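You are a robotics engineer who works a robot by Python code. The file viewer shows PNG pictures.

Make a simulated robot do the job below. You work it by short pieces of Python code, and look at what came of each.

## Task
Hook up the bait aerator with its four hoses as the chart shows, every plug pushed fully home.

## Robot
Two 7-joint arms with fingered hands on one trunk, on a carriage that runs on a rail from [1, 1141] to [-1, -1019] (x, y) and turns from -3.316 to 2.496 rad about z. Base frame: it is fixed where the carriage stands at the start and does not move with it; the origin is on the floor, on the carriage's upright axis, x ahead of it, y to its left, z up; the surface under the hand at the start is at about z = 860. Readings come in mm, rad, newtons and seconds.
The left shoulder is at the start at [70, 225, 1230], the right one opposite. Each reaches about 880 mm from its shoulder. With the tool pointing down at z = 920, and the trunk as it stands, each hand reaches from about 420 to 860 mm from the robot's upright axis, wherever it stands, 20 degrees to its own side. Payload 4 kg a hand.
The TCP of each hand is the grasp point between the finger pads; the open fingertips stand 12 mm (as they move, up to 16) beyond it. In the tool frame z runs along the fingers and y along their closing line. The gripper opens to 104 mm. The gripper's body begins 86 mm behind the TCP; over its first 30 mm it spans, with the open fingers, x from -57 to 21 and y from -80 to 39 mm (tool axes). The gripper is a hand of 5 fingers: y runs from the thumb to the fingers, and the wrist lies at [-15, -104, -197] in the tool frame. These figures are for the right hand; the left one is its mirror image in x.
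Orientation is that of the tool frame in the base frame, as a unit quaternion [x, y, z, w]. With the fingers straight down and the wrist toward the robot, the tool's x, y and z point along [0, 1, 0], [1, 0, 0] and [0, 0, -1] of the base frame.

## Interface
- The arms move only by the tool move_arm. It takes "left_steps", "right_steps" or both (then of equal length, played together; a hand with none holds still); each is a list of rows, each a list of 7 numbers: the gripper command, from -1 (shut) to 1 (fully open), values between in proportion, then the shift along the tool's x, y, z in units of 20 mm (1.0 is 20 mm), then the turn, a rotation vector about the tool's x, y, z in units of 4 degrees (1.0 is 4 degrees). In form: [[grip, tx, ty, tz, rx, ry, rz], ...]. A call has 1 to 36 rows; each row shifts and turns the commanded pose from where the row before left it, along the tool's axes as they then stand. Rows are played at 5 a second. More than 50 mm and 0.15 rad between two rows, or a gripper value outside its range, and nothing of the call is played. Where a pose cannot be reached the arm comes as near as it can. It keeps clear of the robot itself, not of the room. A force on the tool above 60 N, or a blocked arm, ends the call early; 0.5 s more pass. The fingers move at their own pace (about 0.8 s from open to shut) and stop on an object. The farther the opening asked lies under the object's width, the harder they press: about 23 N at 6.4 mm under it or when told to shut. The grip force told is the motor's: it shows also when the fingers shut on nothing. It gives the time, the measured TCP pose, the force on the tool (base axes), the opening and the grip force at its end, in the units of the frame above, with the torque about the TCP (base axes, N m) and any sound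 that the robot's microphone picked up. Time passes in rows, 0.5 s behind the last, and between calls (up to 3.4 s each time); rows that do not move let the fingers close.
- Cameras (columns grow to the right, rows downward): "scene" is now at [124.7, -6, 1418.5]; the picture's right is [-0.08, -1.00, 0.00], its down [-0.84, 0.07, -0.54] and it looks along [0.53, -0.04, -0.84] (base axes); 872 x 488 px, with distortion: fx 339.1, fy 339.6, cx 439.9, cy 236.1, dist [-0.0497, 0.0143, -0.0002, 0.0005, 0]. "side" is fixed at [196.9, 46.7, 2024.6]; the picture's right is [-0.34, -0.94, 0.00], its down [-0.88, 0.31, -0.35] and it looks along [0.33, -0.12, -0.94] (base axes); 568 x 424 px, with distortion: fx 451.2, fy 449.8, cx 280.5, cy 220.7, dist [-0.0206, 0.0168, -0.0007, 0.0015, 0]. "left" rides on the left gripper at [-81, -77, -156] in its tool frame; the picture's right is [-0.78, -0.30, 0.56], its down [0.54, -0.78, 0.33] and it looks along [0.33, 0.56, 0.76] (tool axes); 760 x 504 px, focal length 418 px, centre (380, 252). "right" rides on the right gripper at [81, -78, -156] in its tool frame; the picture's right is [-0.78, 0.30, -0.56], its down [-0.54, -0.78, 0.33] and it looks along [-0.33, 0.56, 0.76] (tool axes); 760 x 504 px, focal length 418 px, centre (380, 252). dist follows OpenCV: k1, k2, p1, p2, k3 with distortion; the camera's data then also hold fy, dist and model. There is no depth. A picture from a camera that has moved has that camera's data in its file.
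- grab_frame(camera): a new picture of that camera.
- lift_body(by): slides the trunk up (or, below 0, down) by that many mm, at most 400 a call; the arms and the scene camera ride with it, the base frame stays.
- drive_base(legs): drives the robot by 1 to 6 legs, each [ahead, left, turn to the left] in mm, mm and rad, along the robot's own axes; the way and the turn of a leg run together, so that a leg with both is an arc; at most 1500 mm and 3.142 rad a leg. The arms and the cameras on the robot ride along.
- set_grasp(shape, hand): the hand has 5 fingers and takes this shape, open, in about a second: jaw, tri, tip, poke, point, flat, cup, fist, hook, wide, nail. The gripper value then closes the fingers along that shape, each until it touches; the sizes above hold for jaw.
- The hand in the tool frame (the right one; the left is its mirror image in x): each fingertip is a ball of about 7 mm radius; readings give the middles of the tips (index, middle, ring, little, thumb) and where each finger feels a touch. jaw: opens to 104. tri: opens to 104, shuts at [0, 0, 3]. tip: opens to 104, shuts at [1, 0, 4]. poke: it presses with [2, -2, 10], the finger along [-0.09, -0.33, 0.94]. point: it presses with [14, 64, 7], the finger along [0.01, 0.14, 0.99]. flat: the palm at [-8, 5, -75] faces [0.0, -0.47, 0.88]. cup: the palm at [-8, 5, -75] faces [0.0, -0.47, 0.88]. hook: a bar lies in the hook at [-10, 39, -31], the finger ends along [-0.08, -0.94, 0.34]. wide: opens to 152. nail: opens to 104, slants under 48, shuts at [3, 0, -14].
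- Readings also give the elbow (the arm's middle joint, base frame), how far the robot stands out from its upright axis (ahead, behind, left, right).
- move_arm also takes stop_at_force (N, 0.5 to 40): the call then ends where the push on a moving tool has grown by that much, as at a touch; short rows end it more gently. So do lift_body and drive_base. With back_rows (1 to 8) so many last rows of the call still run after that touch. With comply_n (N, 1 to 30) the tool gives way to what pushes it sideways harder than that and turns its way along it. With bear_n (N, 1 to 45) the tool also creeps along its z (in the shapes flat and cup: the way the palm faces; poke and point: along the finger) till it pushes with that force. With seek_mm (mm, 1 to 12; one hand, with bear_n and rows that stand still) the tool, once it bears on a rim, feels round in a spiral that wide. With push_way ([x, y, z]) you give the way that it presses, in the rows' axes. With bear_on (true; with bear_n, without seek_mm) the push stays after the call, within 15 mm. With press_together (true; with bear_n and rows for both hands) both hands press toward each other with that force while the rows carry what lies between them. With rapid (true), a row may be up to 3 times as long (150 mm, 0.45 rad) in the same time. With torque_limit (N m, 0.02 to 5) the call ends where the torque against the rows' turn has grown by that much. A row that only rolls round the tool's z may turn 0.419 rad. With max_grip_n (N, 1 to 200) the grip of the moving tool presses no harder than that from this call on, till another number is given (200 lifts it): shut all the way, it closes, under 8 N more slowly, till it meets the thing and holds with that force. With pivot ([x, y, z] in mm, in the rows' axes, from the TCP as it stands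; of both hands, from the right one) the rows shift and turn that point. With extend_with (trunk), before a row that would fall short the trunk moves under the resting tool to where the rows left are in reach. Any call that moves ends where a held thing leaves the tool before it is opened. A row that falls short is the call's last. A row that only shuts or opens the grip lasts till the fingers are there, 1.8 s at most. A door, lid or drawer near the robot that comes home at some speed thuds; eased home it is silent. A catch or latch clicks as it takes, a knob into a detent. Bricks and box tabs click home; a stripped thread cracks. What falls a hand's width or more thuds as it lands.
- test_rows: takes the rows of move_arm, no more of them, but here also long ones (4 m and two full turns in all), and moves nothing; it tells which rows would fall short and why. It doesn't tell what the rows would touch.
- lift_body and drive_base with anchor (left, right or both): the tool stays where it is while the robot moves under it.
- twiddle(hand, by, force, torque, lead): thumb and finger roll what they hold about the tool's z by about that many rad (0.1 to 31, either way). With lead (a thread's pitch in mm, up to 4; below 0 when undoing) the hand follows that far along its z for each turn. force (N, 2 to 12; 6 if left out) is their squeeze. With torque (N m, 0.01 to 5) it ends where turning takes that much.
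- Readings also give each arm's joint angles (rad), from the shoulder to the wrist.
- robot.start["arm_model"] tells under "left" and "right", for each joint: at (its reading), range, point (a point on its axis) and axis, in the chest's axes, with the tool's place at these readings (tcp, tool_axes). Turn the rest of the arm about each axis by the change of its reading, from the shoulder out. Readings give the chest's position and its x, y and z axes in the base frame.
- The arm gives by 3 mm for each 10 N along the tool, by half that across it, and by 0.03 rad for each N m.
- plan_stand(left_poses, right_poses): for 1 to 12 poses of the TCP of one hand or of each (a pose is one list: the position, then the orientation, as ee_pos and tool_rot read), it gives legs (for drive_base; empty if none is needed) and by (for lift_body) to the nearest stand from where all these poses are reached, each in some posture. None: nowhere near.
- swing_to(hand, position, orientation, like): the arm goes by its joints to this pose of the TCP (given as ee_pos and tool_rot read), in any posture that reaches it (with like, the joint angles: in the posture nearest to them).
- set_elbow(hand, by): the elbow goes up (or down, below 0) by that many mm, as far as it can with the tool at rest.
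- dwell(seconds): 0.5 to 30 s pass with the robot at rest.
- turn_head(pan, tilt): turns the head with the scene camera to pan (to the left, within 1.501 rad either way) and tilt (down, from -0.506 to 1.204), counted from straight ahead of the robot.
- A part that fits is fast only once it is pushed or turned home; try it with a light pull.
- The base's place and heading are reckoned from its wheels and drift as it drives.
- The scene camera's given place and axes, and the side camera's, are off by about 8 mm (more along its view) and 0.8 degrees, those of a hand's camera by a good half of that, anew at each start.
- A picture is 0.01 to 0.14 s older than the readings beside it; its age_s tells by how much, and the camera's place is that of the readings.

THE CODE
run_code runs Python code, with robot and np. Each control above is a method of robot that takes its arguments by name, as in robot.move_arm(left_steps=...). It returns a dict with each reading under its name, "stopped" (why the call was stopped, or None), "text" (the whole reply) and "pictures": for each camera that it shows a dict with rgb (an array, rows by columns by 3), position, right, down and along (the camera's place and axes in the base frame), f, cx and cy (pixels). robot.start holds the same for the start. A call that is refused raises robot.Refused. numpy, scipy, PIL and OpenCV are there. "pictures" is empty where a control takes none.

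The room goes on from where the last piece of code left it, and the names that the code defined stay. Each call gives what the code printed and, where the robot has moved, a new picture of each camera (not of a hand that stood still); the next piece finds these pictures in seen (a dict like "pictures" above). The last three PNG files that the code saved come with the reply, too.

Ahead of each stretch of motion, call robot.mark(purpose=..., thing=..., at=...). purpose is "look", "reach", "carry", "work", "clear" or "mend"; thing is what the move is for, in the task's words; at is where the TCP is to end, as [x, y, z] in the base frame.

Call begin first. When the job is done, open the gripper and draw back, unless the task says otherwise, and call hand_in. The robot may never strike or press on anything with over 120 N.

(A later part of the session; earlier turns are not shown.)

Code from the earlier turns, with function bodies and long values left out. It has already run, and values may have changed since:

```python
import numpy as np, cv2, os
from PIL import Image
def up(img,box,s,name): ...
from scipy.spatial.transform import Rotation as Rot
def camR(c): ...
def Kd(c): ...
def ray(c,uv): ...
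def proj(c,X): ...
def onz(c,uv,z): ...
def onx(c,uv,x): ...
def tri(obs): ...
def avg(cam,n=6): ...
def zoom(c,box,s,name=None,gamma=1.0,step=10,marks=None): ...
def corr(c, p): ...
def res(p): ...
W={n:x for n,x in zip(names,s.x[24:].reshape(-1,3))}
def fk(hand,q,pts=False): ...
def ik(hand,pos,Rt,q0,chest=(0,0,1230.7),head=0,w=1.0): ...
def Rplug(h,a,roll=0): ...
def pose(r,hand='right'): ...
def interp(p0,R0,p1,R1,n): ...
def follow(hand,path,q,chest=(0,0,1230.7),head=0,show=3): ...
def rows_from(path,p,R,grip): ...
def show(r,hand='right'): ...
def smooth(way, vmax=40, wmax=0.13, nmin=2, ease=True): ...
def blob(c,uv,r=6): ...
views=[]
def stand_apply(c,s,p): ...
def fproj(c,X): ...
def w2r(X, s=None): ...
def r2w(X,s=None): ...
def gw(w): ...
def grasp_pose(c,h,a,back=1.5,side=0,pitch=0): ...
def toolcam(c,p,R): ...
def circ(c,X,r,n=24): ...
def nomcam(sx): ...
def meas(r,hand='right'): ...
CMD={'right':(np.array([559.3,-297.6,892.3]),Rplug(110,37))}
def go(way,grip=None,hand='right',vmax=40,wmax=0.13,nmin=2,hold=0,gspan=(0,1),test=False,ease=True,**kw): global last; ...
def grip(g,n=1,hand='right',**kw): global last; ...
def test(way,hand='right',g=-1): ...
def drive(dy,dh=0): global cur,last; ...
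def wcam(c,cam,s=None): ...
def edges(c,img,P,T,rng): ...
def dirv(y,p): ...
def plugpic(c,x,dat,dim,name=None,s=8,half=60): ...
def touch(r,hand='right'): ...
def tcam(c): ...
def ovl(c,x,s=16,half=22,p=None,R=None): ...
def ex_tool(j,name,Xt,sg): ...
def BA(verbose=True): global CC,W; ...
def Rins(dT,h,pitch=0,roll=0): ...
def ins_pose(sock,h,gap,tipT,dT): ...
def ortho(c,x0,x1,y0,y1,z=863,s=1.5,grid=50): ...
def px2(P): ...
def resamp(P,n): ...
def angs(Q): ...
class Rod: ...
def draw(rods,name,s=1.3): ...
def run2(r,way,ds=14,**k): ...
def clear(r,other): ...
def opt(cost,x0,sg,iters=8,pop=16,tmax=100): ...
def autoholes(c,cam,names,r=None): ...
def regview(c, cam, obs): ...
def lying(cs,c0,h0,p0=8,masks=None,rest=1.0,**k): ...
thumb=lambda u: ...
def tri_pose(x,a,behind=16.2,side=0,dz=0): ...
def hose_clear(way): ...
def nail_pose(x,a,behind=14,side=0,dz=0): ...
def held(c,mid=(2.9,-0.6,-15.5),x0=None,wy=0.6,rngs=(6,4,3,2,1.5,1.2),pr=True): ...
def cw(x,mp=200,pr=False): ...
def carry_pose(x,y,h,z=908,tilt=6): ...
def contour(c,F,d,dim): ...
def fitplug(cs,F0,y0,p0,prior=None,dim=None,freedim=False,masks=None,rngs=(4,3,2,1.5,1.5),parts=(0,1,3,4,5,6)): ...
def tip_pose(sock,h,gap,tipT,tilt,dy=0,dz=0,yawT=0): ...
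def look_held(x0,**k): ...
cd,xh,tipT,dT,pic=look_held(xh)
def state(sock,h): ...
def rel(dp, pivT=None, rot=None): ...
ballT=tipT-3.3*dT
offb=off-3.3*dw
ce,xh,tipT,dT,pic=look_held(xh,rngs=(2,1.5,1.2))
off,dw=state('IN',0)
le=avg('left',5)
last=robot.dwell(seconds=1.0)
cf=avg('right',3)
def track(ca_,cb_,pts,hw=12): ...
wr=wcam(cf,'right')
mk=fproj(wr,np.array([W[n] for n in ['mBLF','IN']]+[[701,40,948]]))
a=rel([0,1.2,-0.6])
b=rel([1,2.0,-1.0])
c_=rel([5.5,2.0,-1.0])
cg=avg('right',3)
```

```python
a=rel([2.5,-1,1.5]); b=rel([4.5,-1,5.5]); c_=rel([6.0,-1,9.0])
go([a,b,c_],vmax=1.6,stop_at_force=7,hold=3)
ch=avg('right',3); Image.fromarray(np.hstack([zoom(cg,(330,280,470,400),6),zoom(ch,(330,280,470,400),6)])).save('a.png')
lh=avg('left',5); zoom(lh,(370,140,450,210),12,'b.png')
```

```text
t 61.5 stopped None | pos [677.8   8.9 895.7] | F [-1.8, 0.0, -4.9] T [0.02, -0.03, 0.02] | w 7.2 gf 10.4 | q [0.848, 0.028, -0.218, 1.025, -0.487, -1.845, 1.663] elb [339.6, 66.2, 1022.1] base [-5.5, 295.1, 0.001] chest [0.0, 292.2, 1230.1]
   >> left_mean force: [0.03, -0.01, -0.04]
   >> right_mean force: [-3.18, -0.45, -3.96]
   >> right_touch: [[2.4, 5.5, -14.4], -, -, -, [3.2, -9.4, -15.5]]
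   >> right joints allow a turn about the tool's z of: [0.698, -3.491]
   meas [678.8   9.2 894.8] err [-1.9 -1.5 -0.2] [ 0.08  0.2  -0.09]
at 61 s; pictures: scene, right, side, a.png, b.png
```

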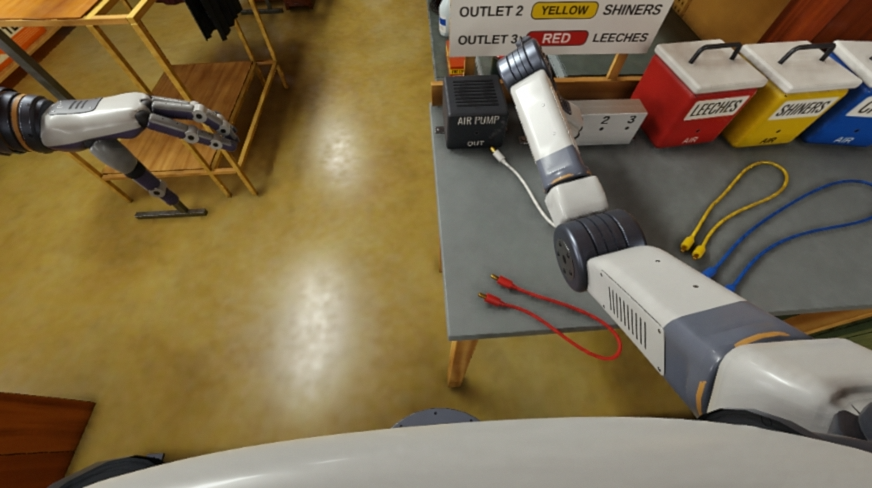

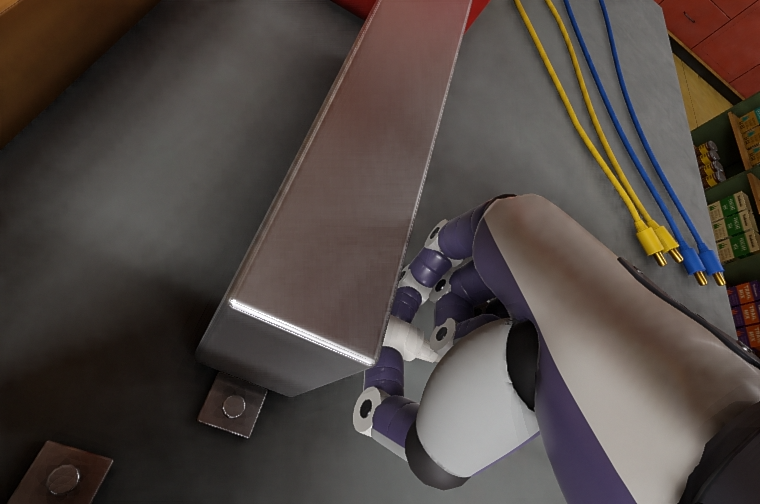

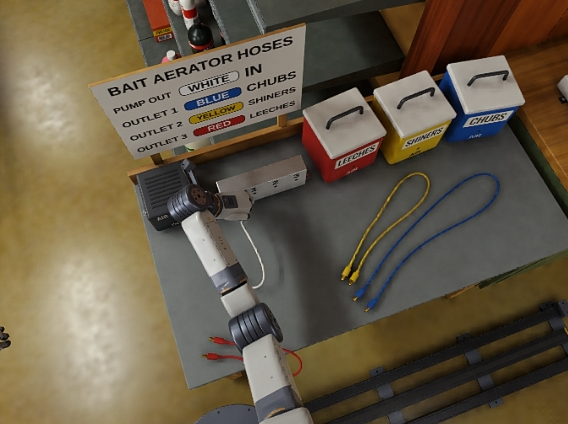

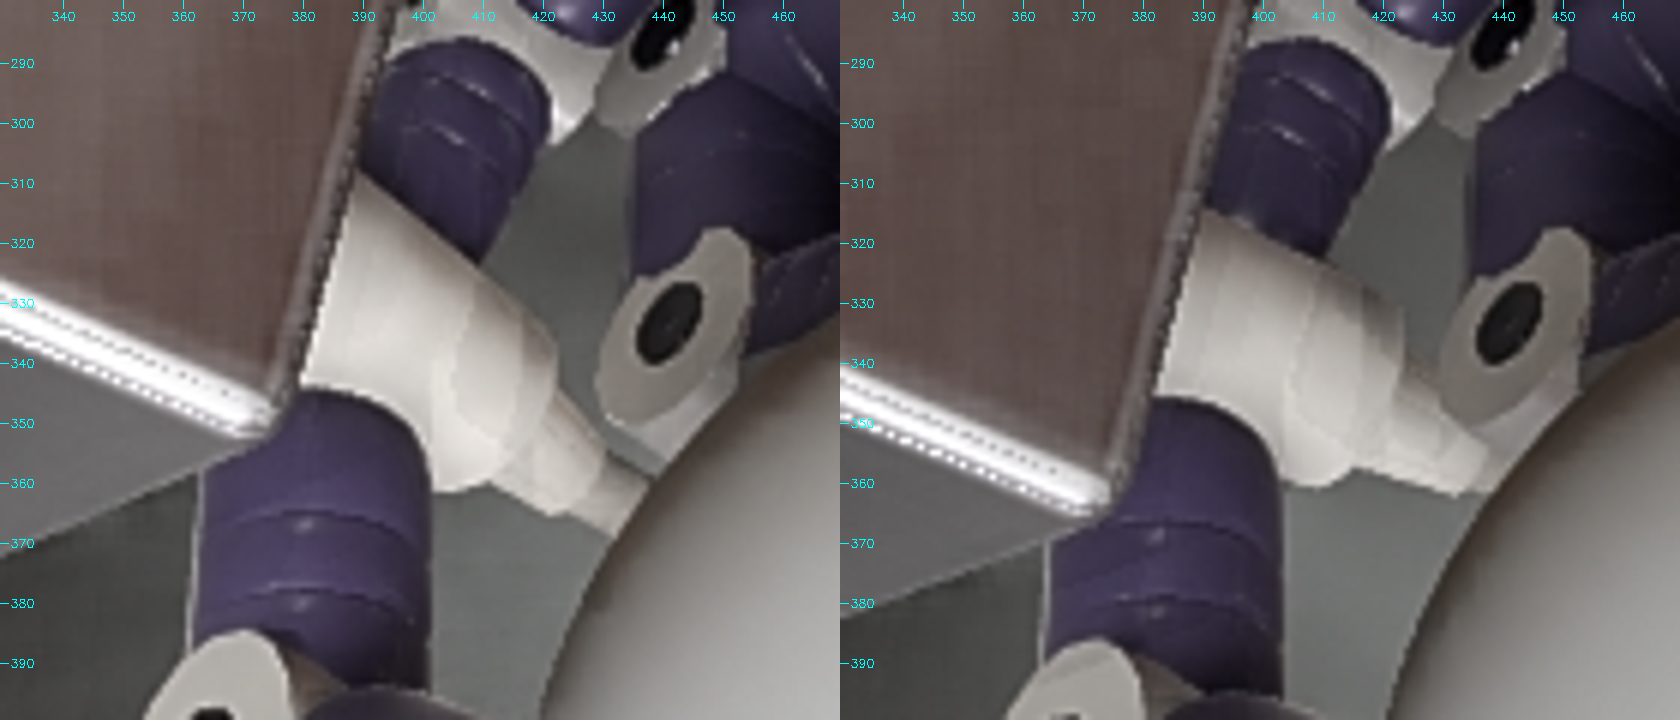

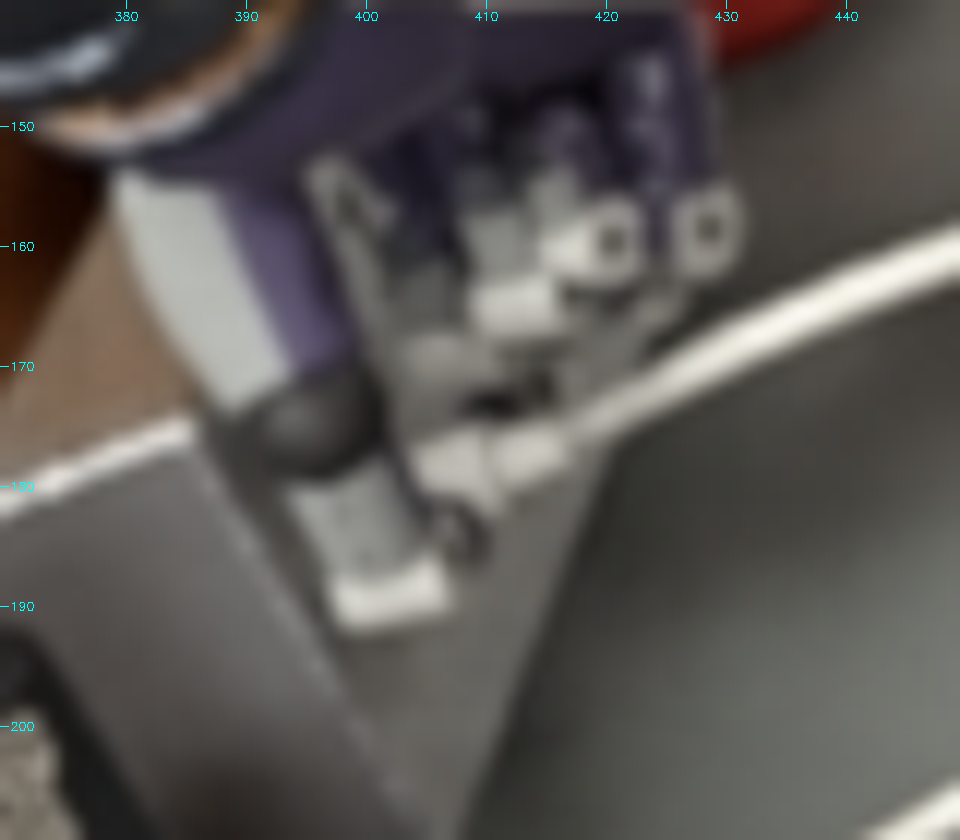

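```python
go([rel([2,0,-0.7]),rel([11,0,-0.9])],vmax=1.5,stop_at_force=12,max_grip_n=15,hold=3)
ci=avg('right',3); Image.fromarray(np.hstack([zoom(ch,(330,280,470,400),6),zoom(ci,(330,280,470,400),6)])).save('a.png')
li=avg('left',5); zoom(li,(370,140,450,210),12,'b.png')
```

```text
t 64.0 stopped None | pos [686.4   9.2 894.2] | F [-10.8, -0.9, -3.6] T [-0.03, -0.14, 0.02] | w 6.7 gf 15.3 | q [0.881, 0.021, -0.215, 0.953, -0.485, -1.812, 1.679] elb [342.6, 64.2, 1030.7] base [-5.5, 295.1, 0.001] chest [-1.7, 293.2, 1230.3]
   >> left_mean force: [-0.18, -0.21, -0.14]
   >> right_mean force: [-11.05, -0.05, -3.7]
   >> right_touch: [[5.3, 5.9, -13.7], -, -, -, [4.3, -7.1, -15.0]]
   >> right joints allow a turn about the tool's z of: [0.524, -3.316]
   >> heard: snap
   meas [687.6   9.6 893.4] err [-4.2 -1.2 -0.7] [ 0.09  0.11 -0.19]
at 64 s; pictures: scene, right, side, a.png, b.png
```

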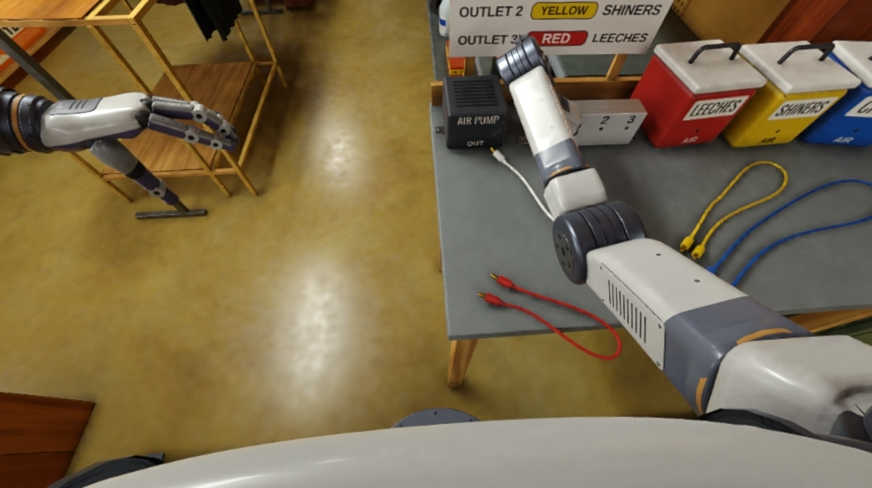

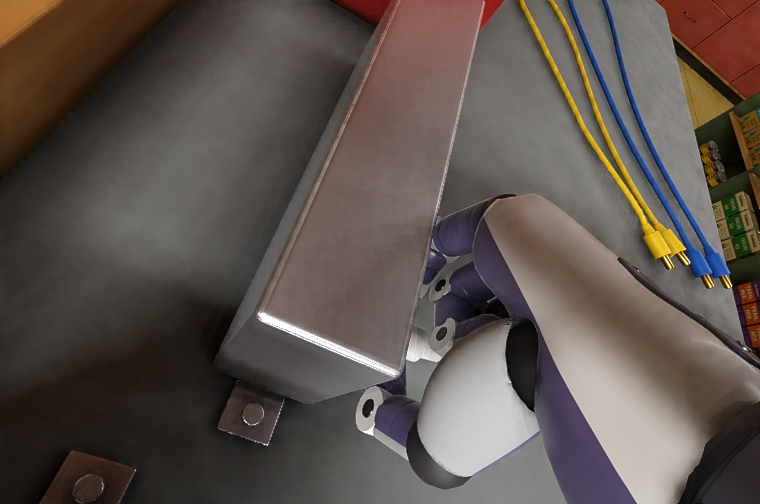

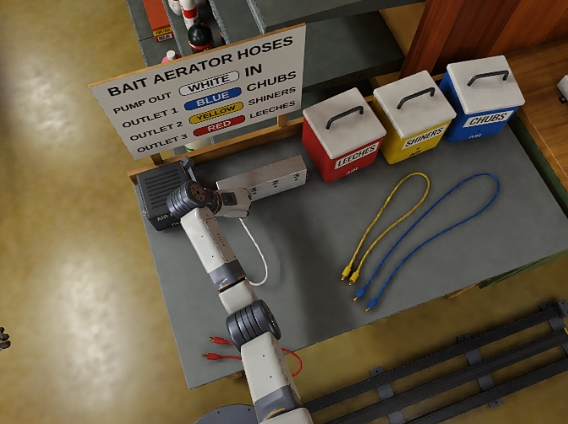

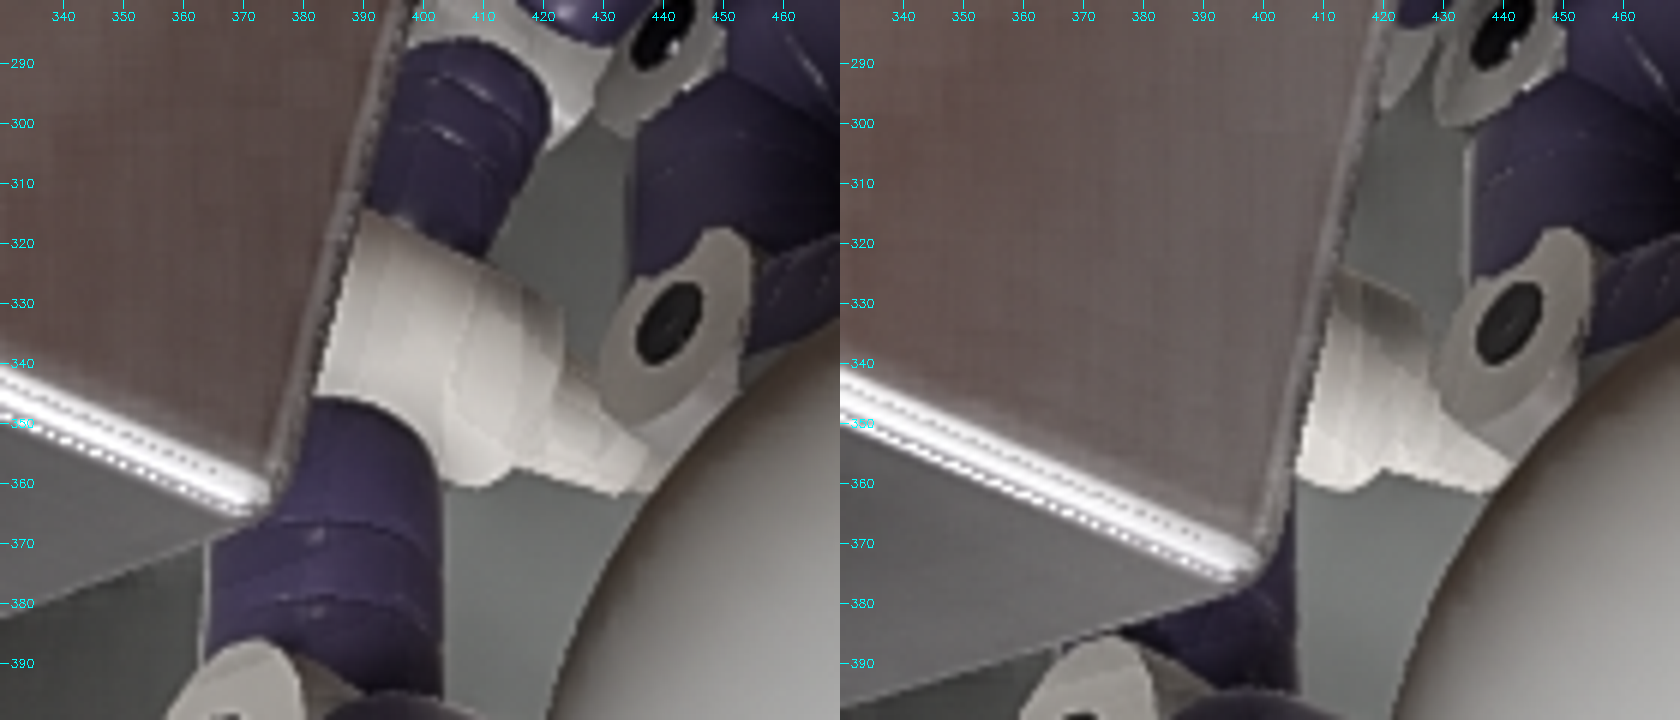

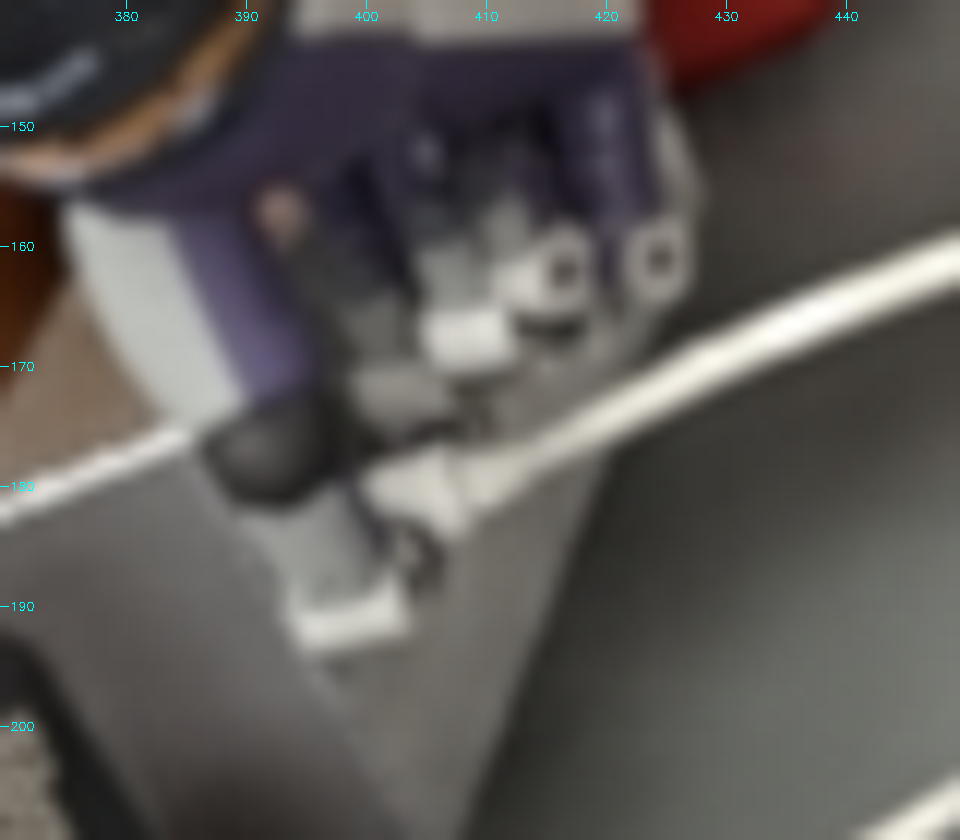

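```python
robot.mark(purpose='work',thing='white hose plug in IN, light pull',at=[685,10,894])
go([rel([-5,0,-0.8])],vmax=1.5,stop_at_force=15,hold=3)
cj=avg('right',3); Image.fromarray(np.hstack([zoom(ci,(330,280,470,400),6),zoom(cj,(330,280,470,400),6)])).save('a.png')
```

```text
t 65.8 stopped None | pos [685.3   9.9 894.6] | F [-2.5, 0.5, -4.9] T [-0.03, -0.05, 0.04] | w 6.7 gf 15.5 | q [0.869, 0.023, -0.215, 0.977, -0.487, -1.82, 1.672] elb [341.9, 66.8, 1027.6] base [-5.5, 295.1, 0.001] chest [-1.0, 291.9, 1229.7]
   >> left_mean force: [-0.08, 0.18, -0.02]
   >> right_mean force: [-2.45, 0.24, -4.11]
   >> right_touch: [[5.4, 5.8, -14.9], -, -, -, [3.5, -8.4, -15.0]]
   >> right joints allow a turn about the tool's z of: [0.524, -3.316]
   meas [685.5   9.8 894.1] err [-1.3 -1.   0.8] [0.06 0.09 0.07]
at 66 s; pictures: scene, side, a.png
```

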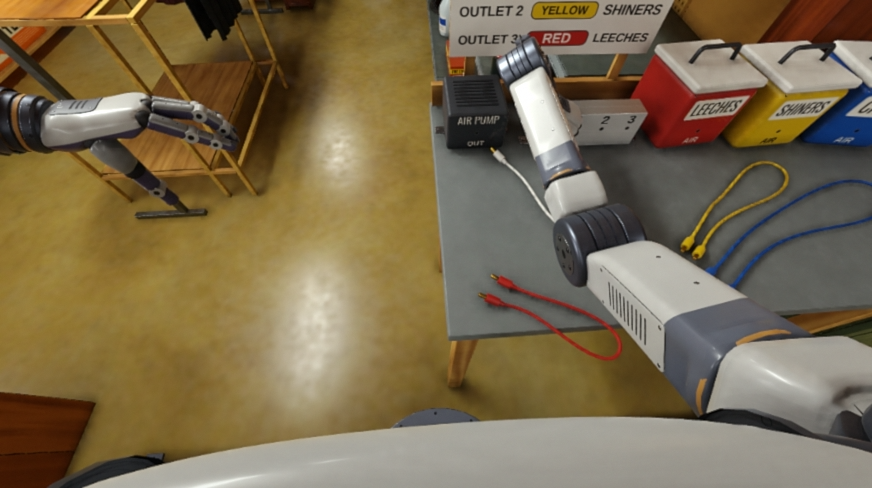

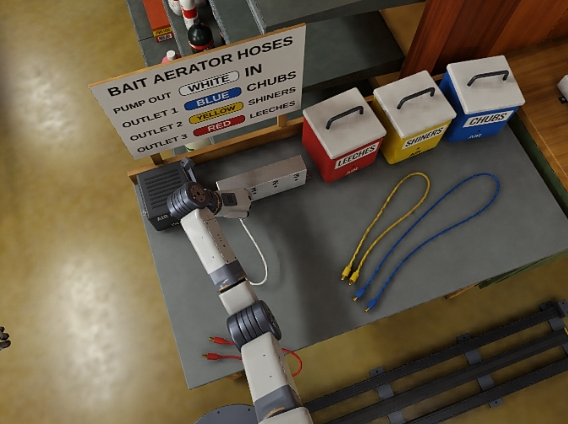

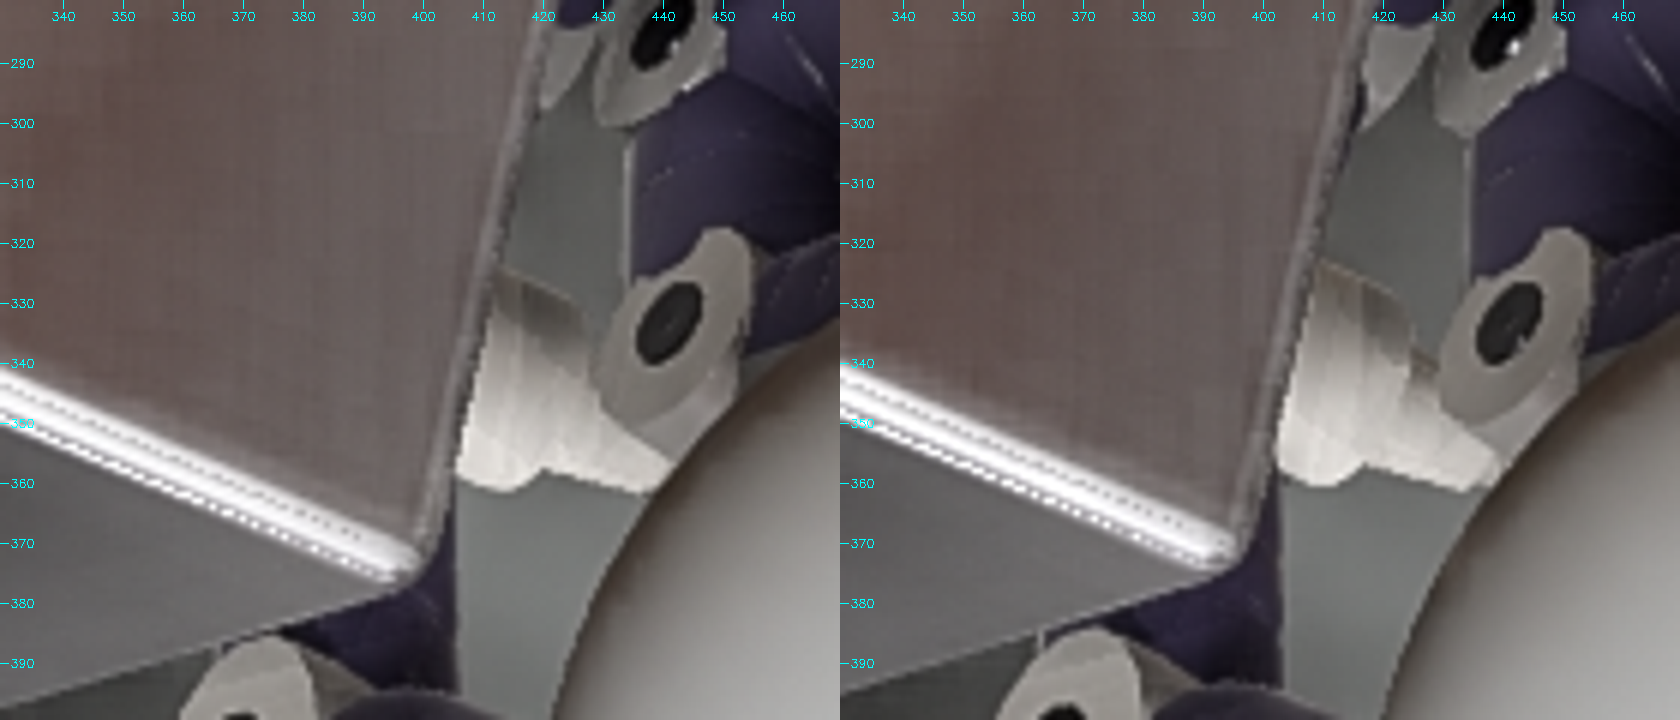

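```python
go([rel([-3.2,0,-1.5])],vmax=1.5,stop_at_force=8,hold=3)
ck=avg('right',3); Image.fromarray(np.hstack([zoom(cj,(330,280,470,400),6),zoom(ck,(330,280,470,400),6)])).save('a.png')
sk=avg('scene',5); ws=regview(sk,'scene',autoholes(sk,'scene',['2','3','LEE','SHI'])); lk=avg('left',5)
zoom(sk,(450,120,600,260),7,'b.png'); zoom(lk,(370,140,560,260),7,'c.png')
```

```text
t 67.5 stopped None | pos [684.4  11.  893.6] | F [3.2, -0.9, -1.5] T [0.01, 0.06, 0.07] | w 6.9 gf 15.2 | q [0.864, 0.023, -0.216, 0.99, -0.489, -1.824, 1.672] elb [341.9, 67.1, 1023.5] base [-5.5, 295.1, 0.001] chest [-0.5, 291.8, 1229.7]
   >> left_mean force: [0.25, -0.04, 0.46]
   >> right_mean force: [2.73, -0.8, -1.77]
   >> right_touch: [[4.9, 6.6, -13.6], -, -, -, [4.9, -8.1, -14.9]]
   >> right joints allow a turn about the tool's z of: [0.524, -3.316]
   meas [684.8  10.7 893.4] err [1.3 0.  1.6] [-0.09  0.03  0.03]
scene {'2': [-0.1, 0.1], '3': [-0.2, 0.2], 'LEE': [0.1, 0.0], 'SHI': [-0.4, 0.2]}
  reg scene [-0.1  -0.03 -0.07] [ 0.01  0.02 -0.01]
at 67 s; pictures: scene, side, a.png, b.png, c.png
```

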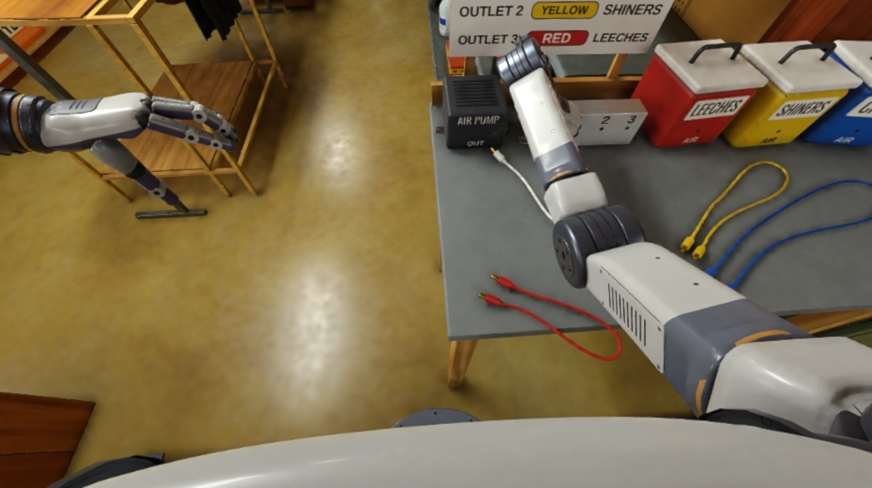

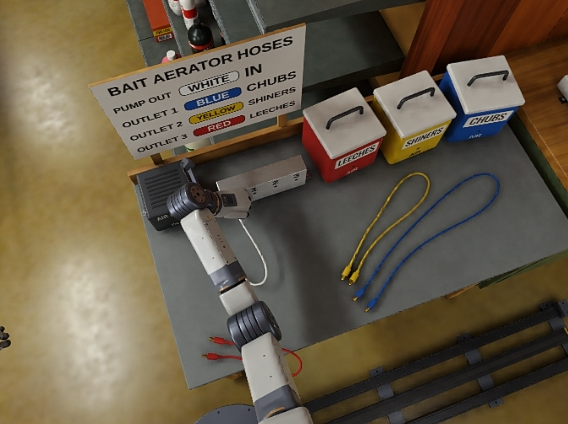

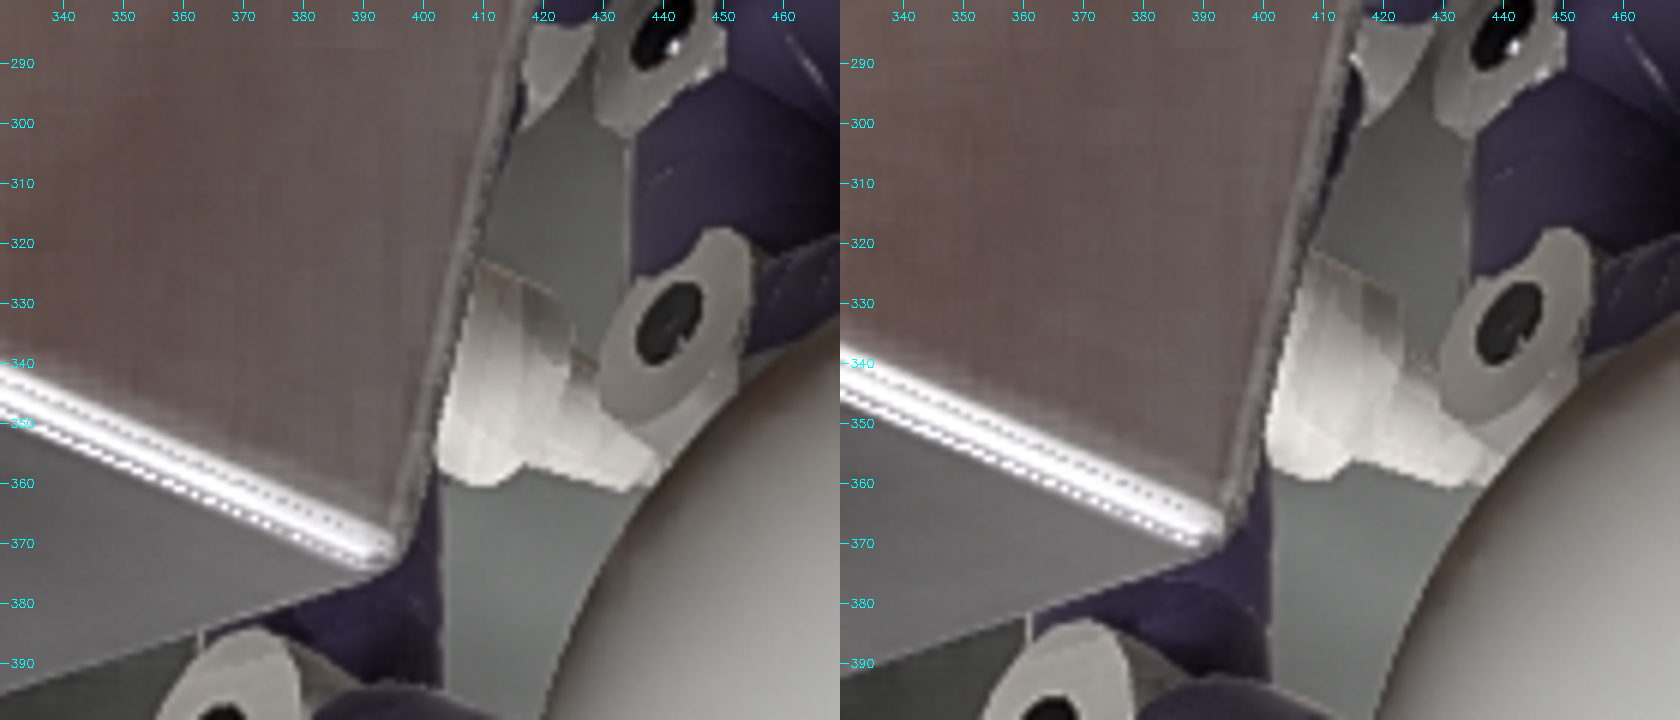

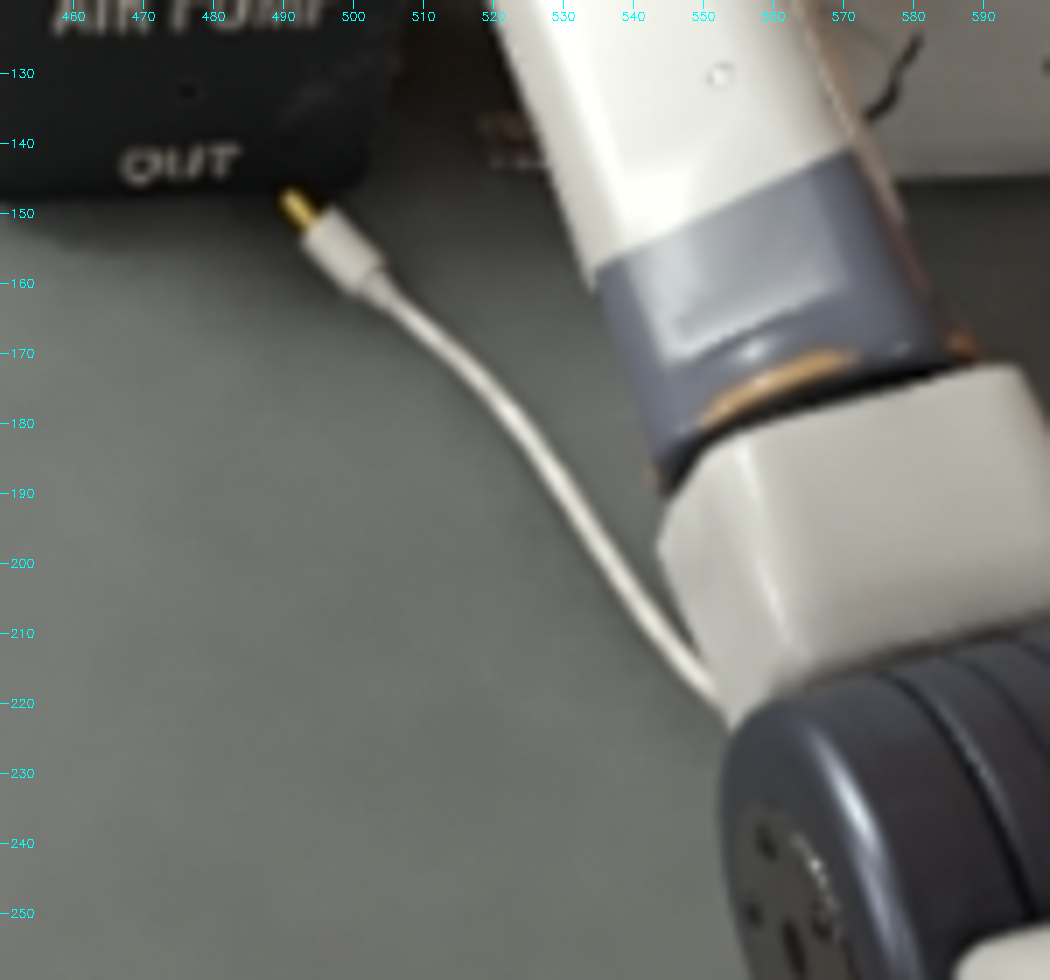

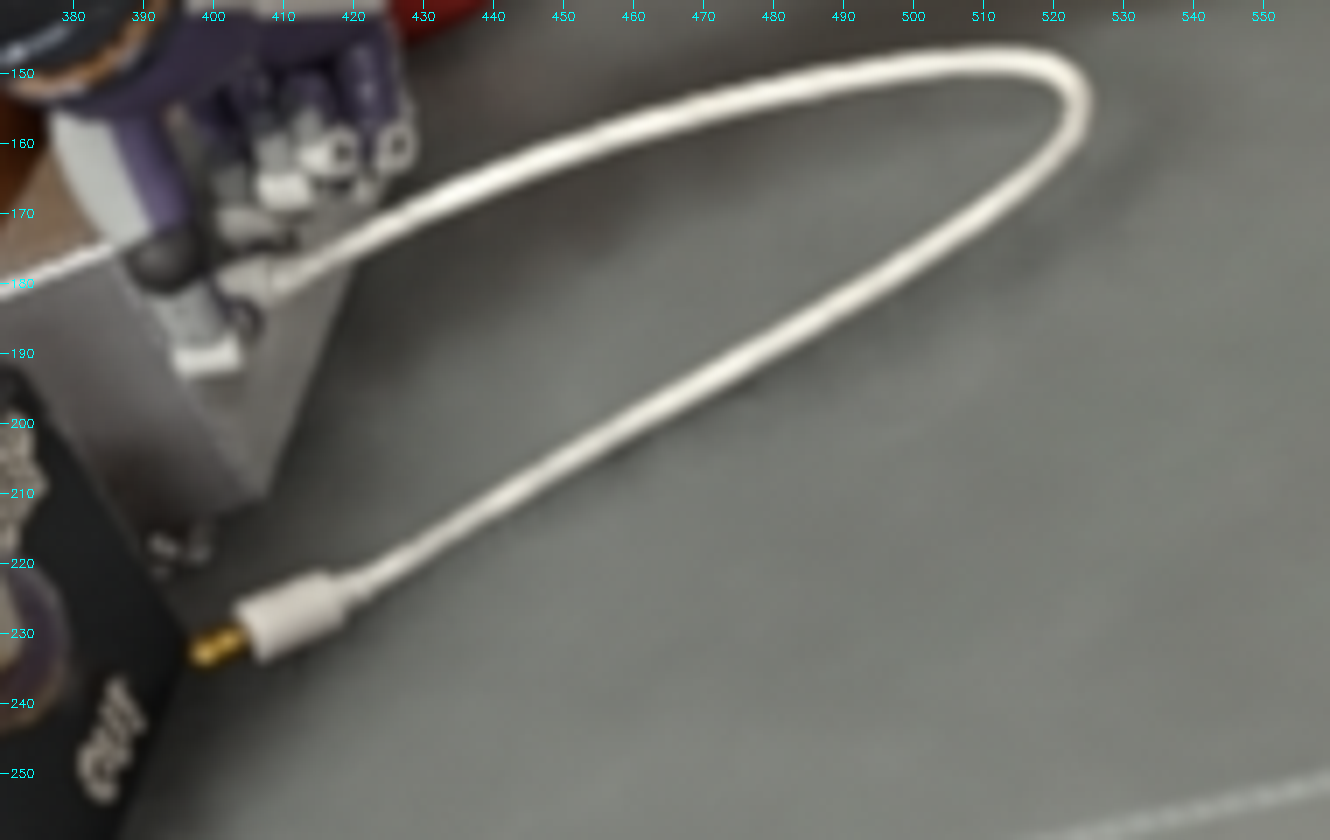

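```python
wl=wcam(lk,'left'); wl=corr(wl,np.r_[-0.1,0.6,0.1,np.radians([-0.1,-0.02,0])])
cW,e=tri([(ws,(498.3,155.3)),(wl,(411.3,227.3))]); tW,e2=tri([(ws,(490.6,147.2)),(wl,(397.3,233.3))]); d=tW-cW; h0=np.degrees(np.arctan2(d[1],d[0])); print(cW,tW,e,e2,h0,np.degrees(np.arcsin(d[2]/np.linalg.norm(d))))
xw,pic=lying([ws,wl],cW,h0,8,rngs=(1.5,1.2,1)); Image.fromarray(pic).save('a.png')
def hand_pts(w=26):
    s=(w-26)/2; L=[]
    def seg(a,b,ra,rb,n=4):
        for t in np.linspace(0,1,n): L.append(np.r_[np.array(a)*(1-t)+np.array(b)*t,ra*(1-t)+rb*t])
    seg((2.5,20+s,-14),(1,38+s,-17),7,8.5); seg((1,38+s,-17),(2,52+s*.8,-39),8.5,9); seg((2,52+s*.8,-39),(6,33,-80),9,12)
    seg((2.5,-20-s,-14),(0,-42-s,-20),7.5,9.5); seg((0,-42-s,-20),(0,-50-s*.6,-50),9.5,11); seg((3,-45,-62),(3,-38,-85),16,19,3)
    for x,dz in [(-10,0),(-27,-8),(-42,-16)]: seg((x,5,-31+dz),(x,24,-38+dz),8.5,9,3); seg((x,24,-38+dz),(x,28,-80+dz/2),9,11,3)
    for x in (-47,-18,12):
        for y,z in [(28,-92),(-5,-105),(-40,-120),(-68,-110)]: L.append(np.array([x,y,z,11]))
    seg((-15,-70,-152),(-15,-104,-197),36,48,3); seg((20,-85,-172),(88,-86,-168),10,24,4)
    return np.array(L)
def boxes():
    B={'manifold':([724.5,-79,904.5],[24,120,44.5],0),'pump':([765,171,915],[64.5,65,55],0)}
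    for n,h in BH.items():
        d=dirv(np.radians(h),0); c=W[n]+80*d
        B[n]=([c[0],c[1],938],[80,80,78],h); B[n+'lid']=([c[0],c[1],1019],[85,85,8],h); B[n+'handle']=([c[0],c[1],1043],[6,56,18],h)
    return B
BH={'LEE':6.9,'SHI':3.2,'CHU':-7.5}
def clearance(p,R,w=26,top=4):
    H=hand_pts(w); X=np.array([r2w(x) for x in H[:,:3]@R.T+p]); out={}
    for n,(c,hs,h) in boxes().items():
        q=np.abs(Rot.from_euler('z',-h,degrees=True).apply(X-c))-hs; dd=np.linalg.norm(np.clip(q,0,None),axis=1)+np.minimum(q.max(1),0)-H[:,3]; j=dd.argmin(); out[n]=(round(dd[j],1),H[j,:3].round(0).tolist())
    return sorted(out.items(),key=lambda kv:kv[1][0])[:top]
pg,Rg=nail_pose(xw,18); print(pg,clearance(pg,Rg,26,2))
print('at IN',clearance(*meas(last),15,1))
print('pump top',tri([(views[0]['cc'],(304.5,120.5)),(views[1]['cc'],(148,218.7))]),tri([(views[0]['cc'],(365,119.5)),(views[1]['cc'],(194.3,203.3))]))
for t in (7,12,18):
    p_,R_=tip_pose('OUT',0,-13.7,np.array([3,0,-15])+27.2*dirv(0,np.radians(t)),t); print(t,clearance(p_,R_,15,1))
    p_,R_=tip_pose('LEE',6.9,-13.7,np.array([3,0,-15])+27.2*dirv(0,np.radians(t)),t); print(t,clearance(p_,R_,15,3))
```

```text
[667.25 122.5  871.01] [689.24 137.03 875.72] [0.8, 0.8] [0.3, 0.3] 33.45221735308569 10.124092706492963
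lying: face [676.95 130.5  873.44] heading,pitch [43.4  14.27]
[668.64 123.54 853.57] [('pump', (np.float64(7.1), [2.0, 32.0, -16.0])), ('manifold', (np.float64(28.6), [2.0, 52.0, -39.0]))]
at IN [('manifold', (np.float64(6.6), [1.0, -29.0, -18.0]))]
pump top (array([701.08, 230.4 , 960.92]), [0.8, 0.8]) (array([705.33, 109.4 , 952.73]), [0.1, 0.1])
7 [('pump', (np.float64(3.1), [3.0, -42.0, -74.0]))]
7 [('LEElid', (np.float64(1.4), [12.0, -40.0, -120.0])), ('LEE', (np.float64(3.0), [12.0, 28.0, -92.0])), ('LEEhandle', (np.float64(14.3), [88.0, -86.0, -168.0]))]
12 [('pump', (np.float64(6.2), [2.0, -14.0, -14.0]))]
12 [('LEE', (np.float64(6.3), [2.0, -14.0, -14.0])), ('LEElid', (np.float64(9.9), [12.0, -68.0, -110.0])), ('LEEhandle', (np.float64(25.3), [88.0, -86.0, -168.0]))]
18 [('pump', (np.float64(6.1), [2.0, -14.0, -14.0]))]
18 [('LEE', (np.float64(6.2), [2.0, -14.0, -14.0])), ('LEElid', (np.float64(19.8), [12.0, -68.0, -110.0])), ('LEEhandle', (np.float64(40.7), [88.0, -86.0, -168.0]))]
at 67 s; pictures: a.png
```

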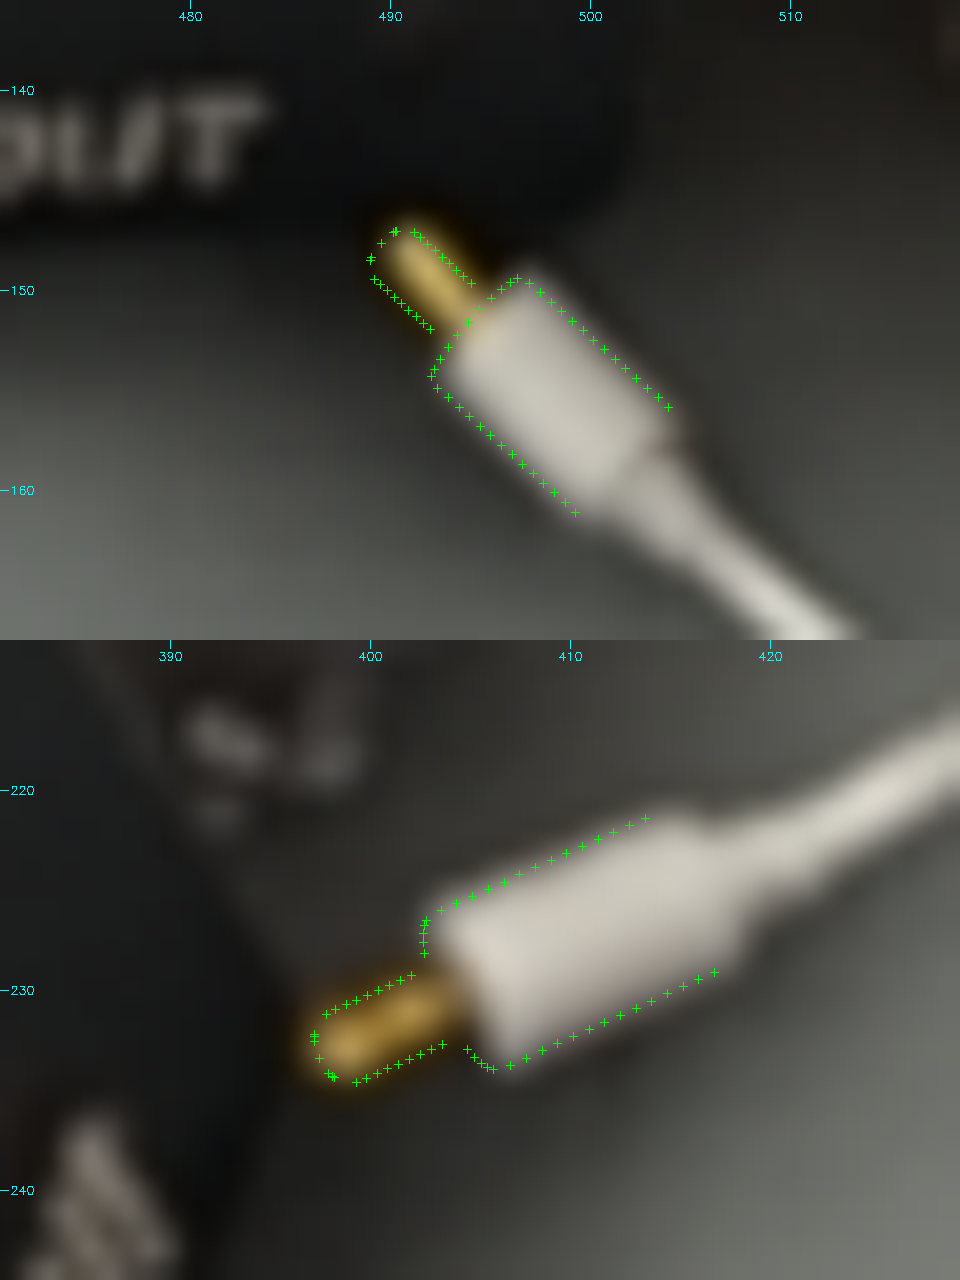

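```python
def pathclear(way,w=26):
    path=smooth([CMD['right']]+[(np.array(a,float),b) for a,b in way],10,0.06); best=min(((clearance(p,R,w,1)[0],p.round(0)) for p,R in path),key=lambda t:t[0][1][0]); print('min clearance',best); return best[0][1][0]
xw[3]=np.radians(39); pg,Rg=nail_pose(xw,18)
p0,R0=CMD['right']
way=[(p0+[-3,0,14],R0),(p0+[-16,4,34],Rplug(0,11)),([648,85,922],Rplug(22,17)),(pg+[-5,-3,42],Rg),(pg+[-1,-1,24],Rg)]
if pathclear(way)>4:
    robot.mark(purpose='clear',thing='white hose plug in IN',at=way[1][0].tolist())
    grip(gw(25),1)
    robot.mark(purpose='reach',thing='second white hose plug',at=pg.tolist())
    go(way,vmax=22,wmax=0.1)
```

```text
min clearance (('manifold', (np.float64(8.5), [2.0, -27.0, -16.0])), array([683.,  11., 896.]))
t 68.8 stopped None | pos [683.1  11.1 894.4] | F [-0.3, 0.5, -0.5] T [-0.02, 0.04, -0.02] | w 25.4 gf 0.1 | q [0.86, 0.023, -0.216, 0.993, -0.489, -1.827, 1.672] elb [342.9, 67.9, 1024.4] base [-5.5, 295.1, 0.001] chest [-1.3, 292.1, 1229.7]
   >> left_mean force: [0.04, -0.02, 0.04]
   >> right_mean force: [0.87, -0.19, -0.6]
   >> right joints allow a turn about the tool's z of: [0.524, -3.316]
   tips [1.6, 20.0, -12.8] [2.1, -20.3, -14.1]
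t 71.6 stopped None | pos [666.8 122.1 880.2] | F [-0.1, 0.2, -0.2] T [-0.02, -0.01, 0.01] | w 25.0 gf 0.0 | q [0.611, 0.204, -0.525, 1.503, -0.119, -1.541, 1.429] elb [278.3, 7.7, 964.0] base [-5.5, 295.1, 0.001] chest [-1.3, 292.3, 1229.8]
   >> right joints allow a turn about the tool's z of: [2.094, -3.491]
   meas [667.1 122.3 879.6] err [-0.1 -0.9  2.1] [-0.38  0.31 -0.28]
at 72 s; pictures: scene, right, side
```

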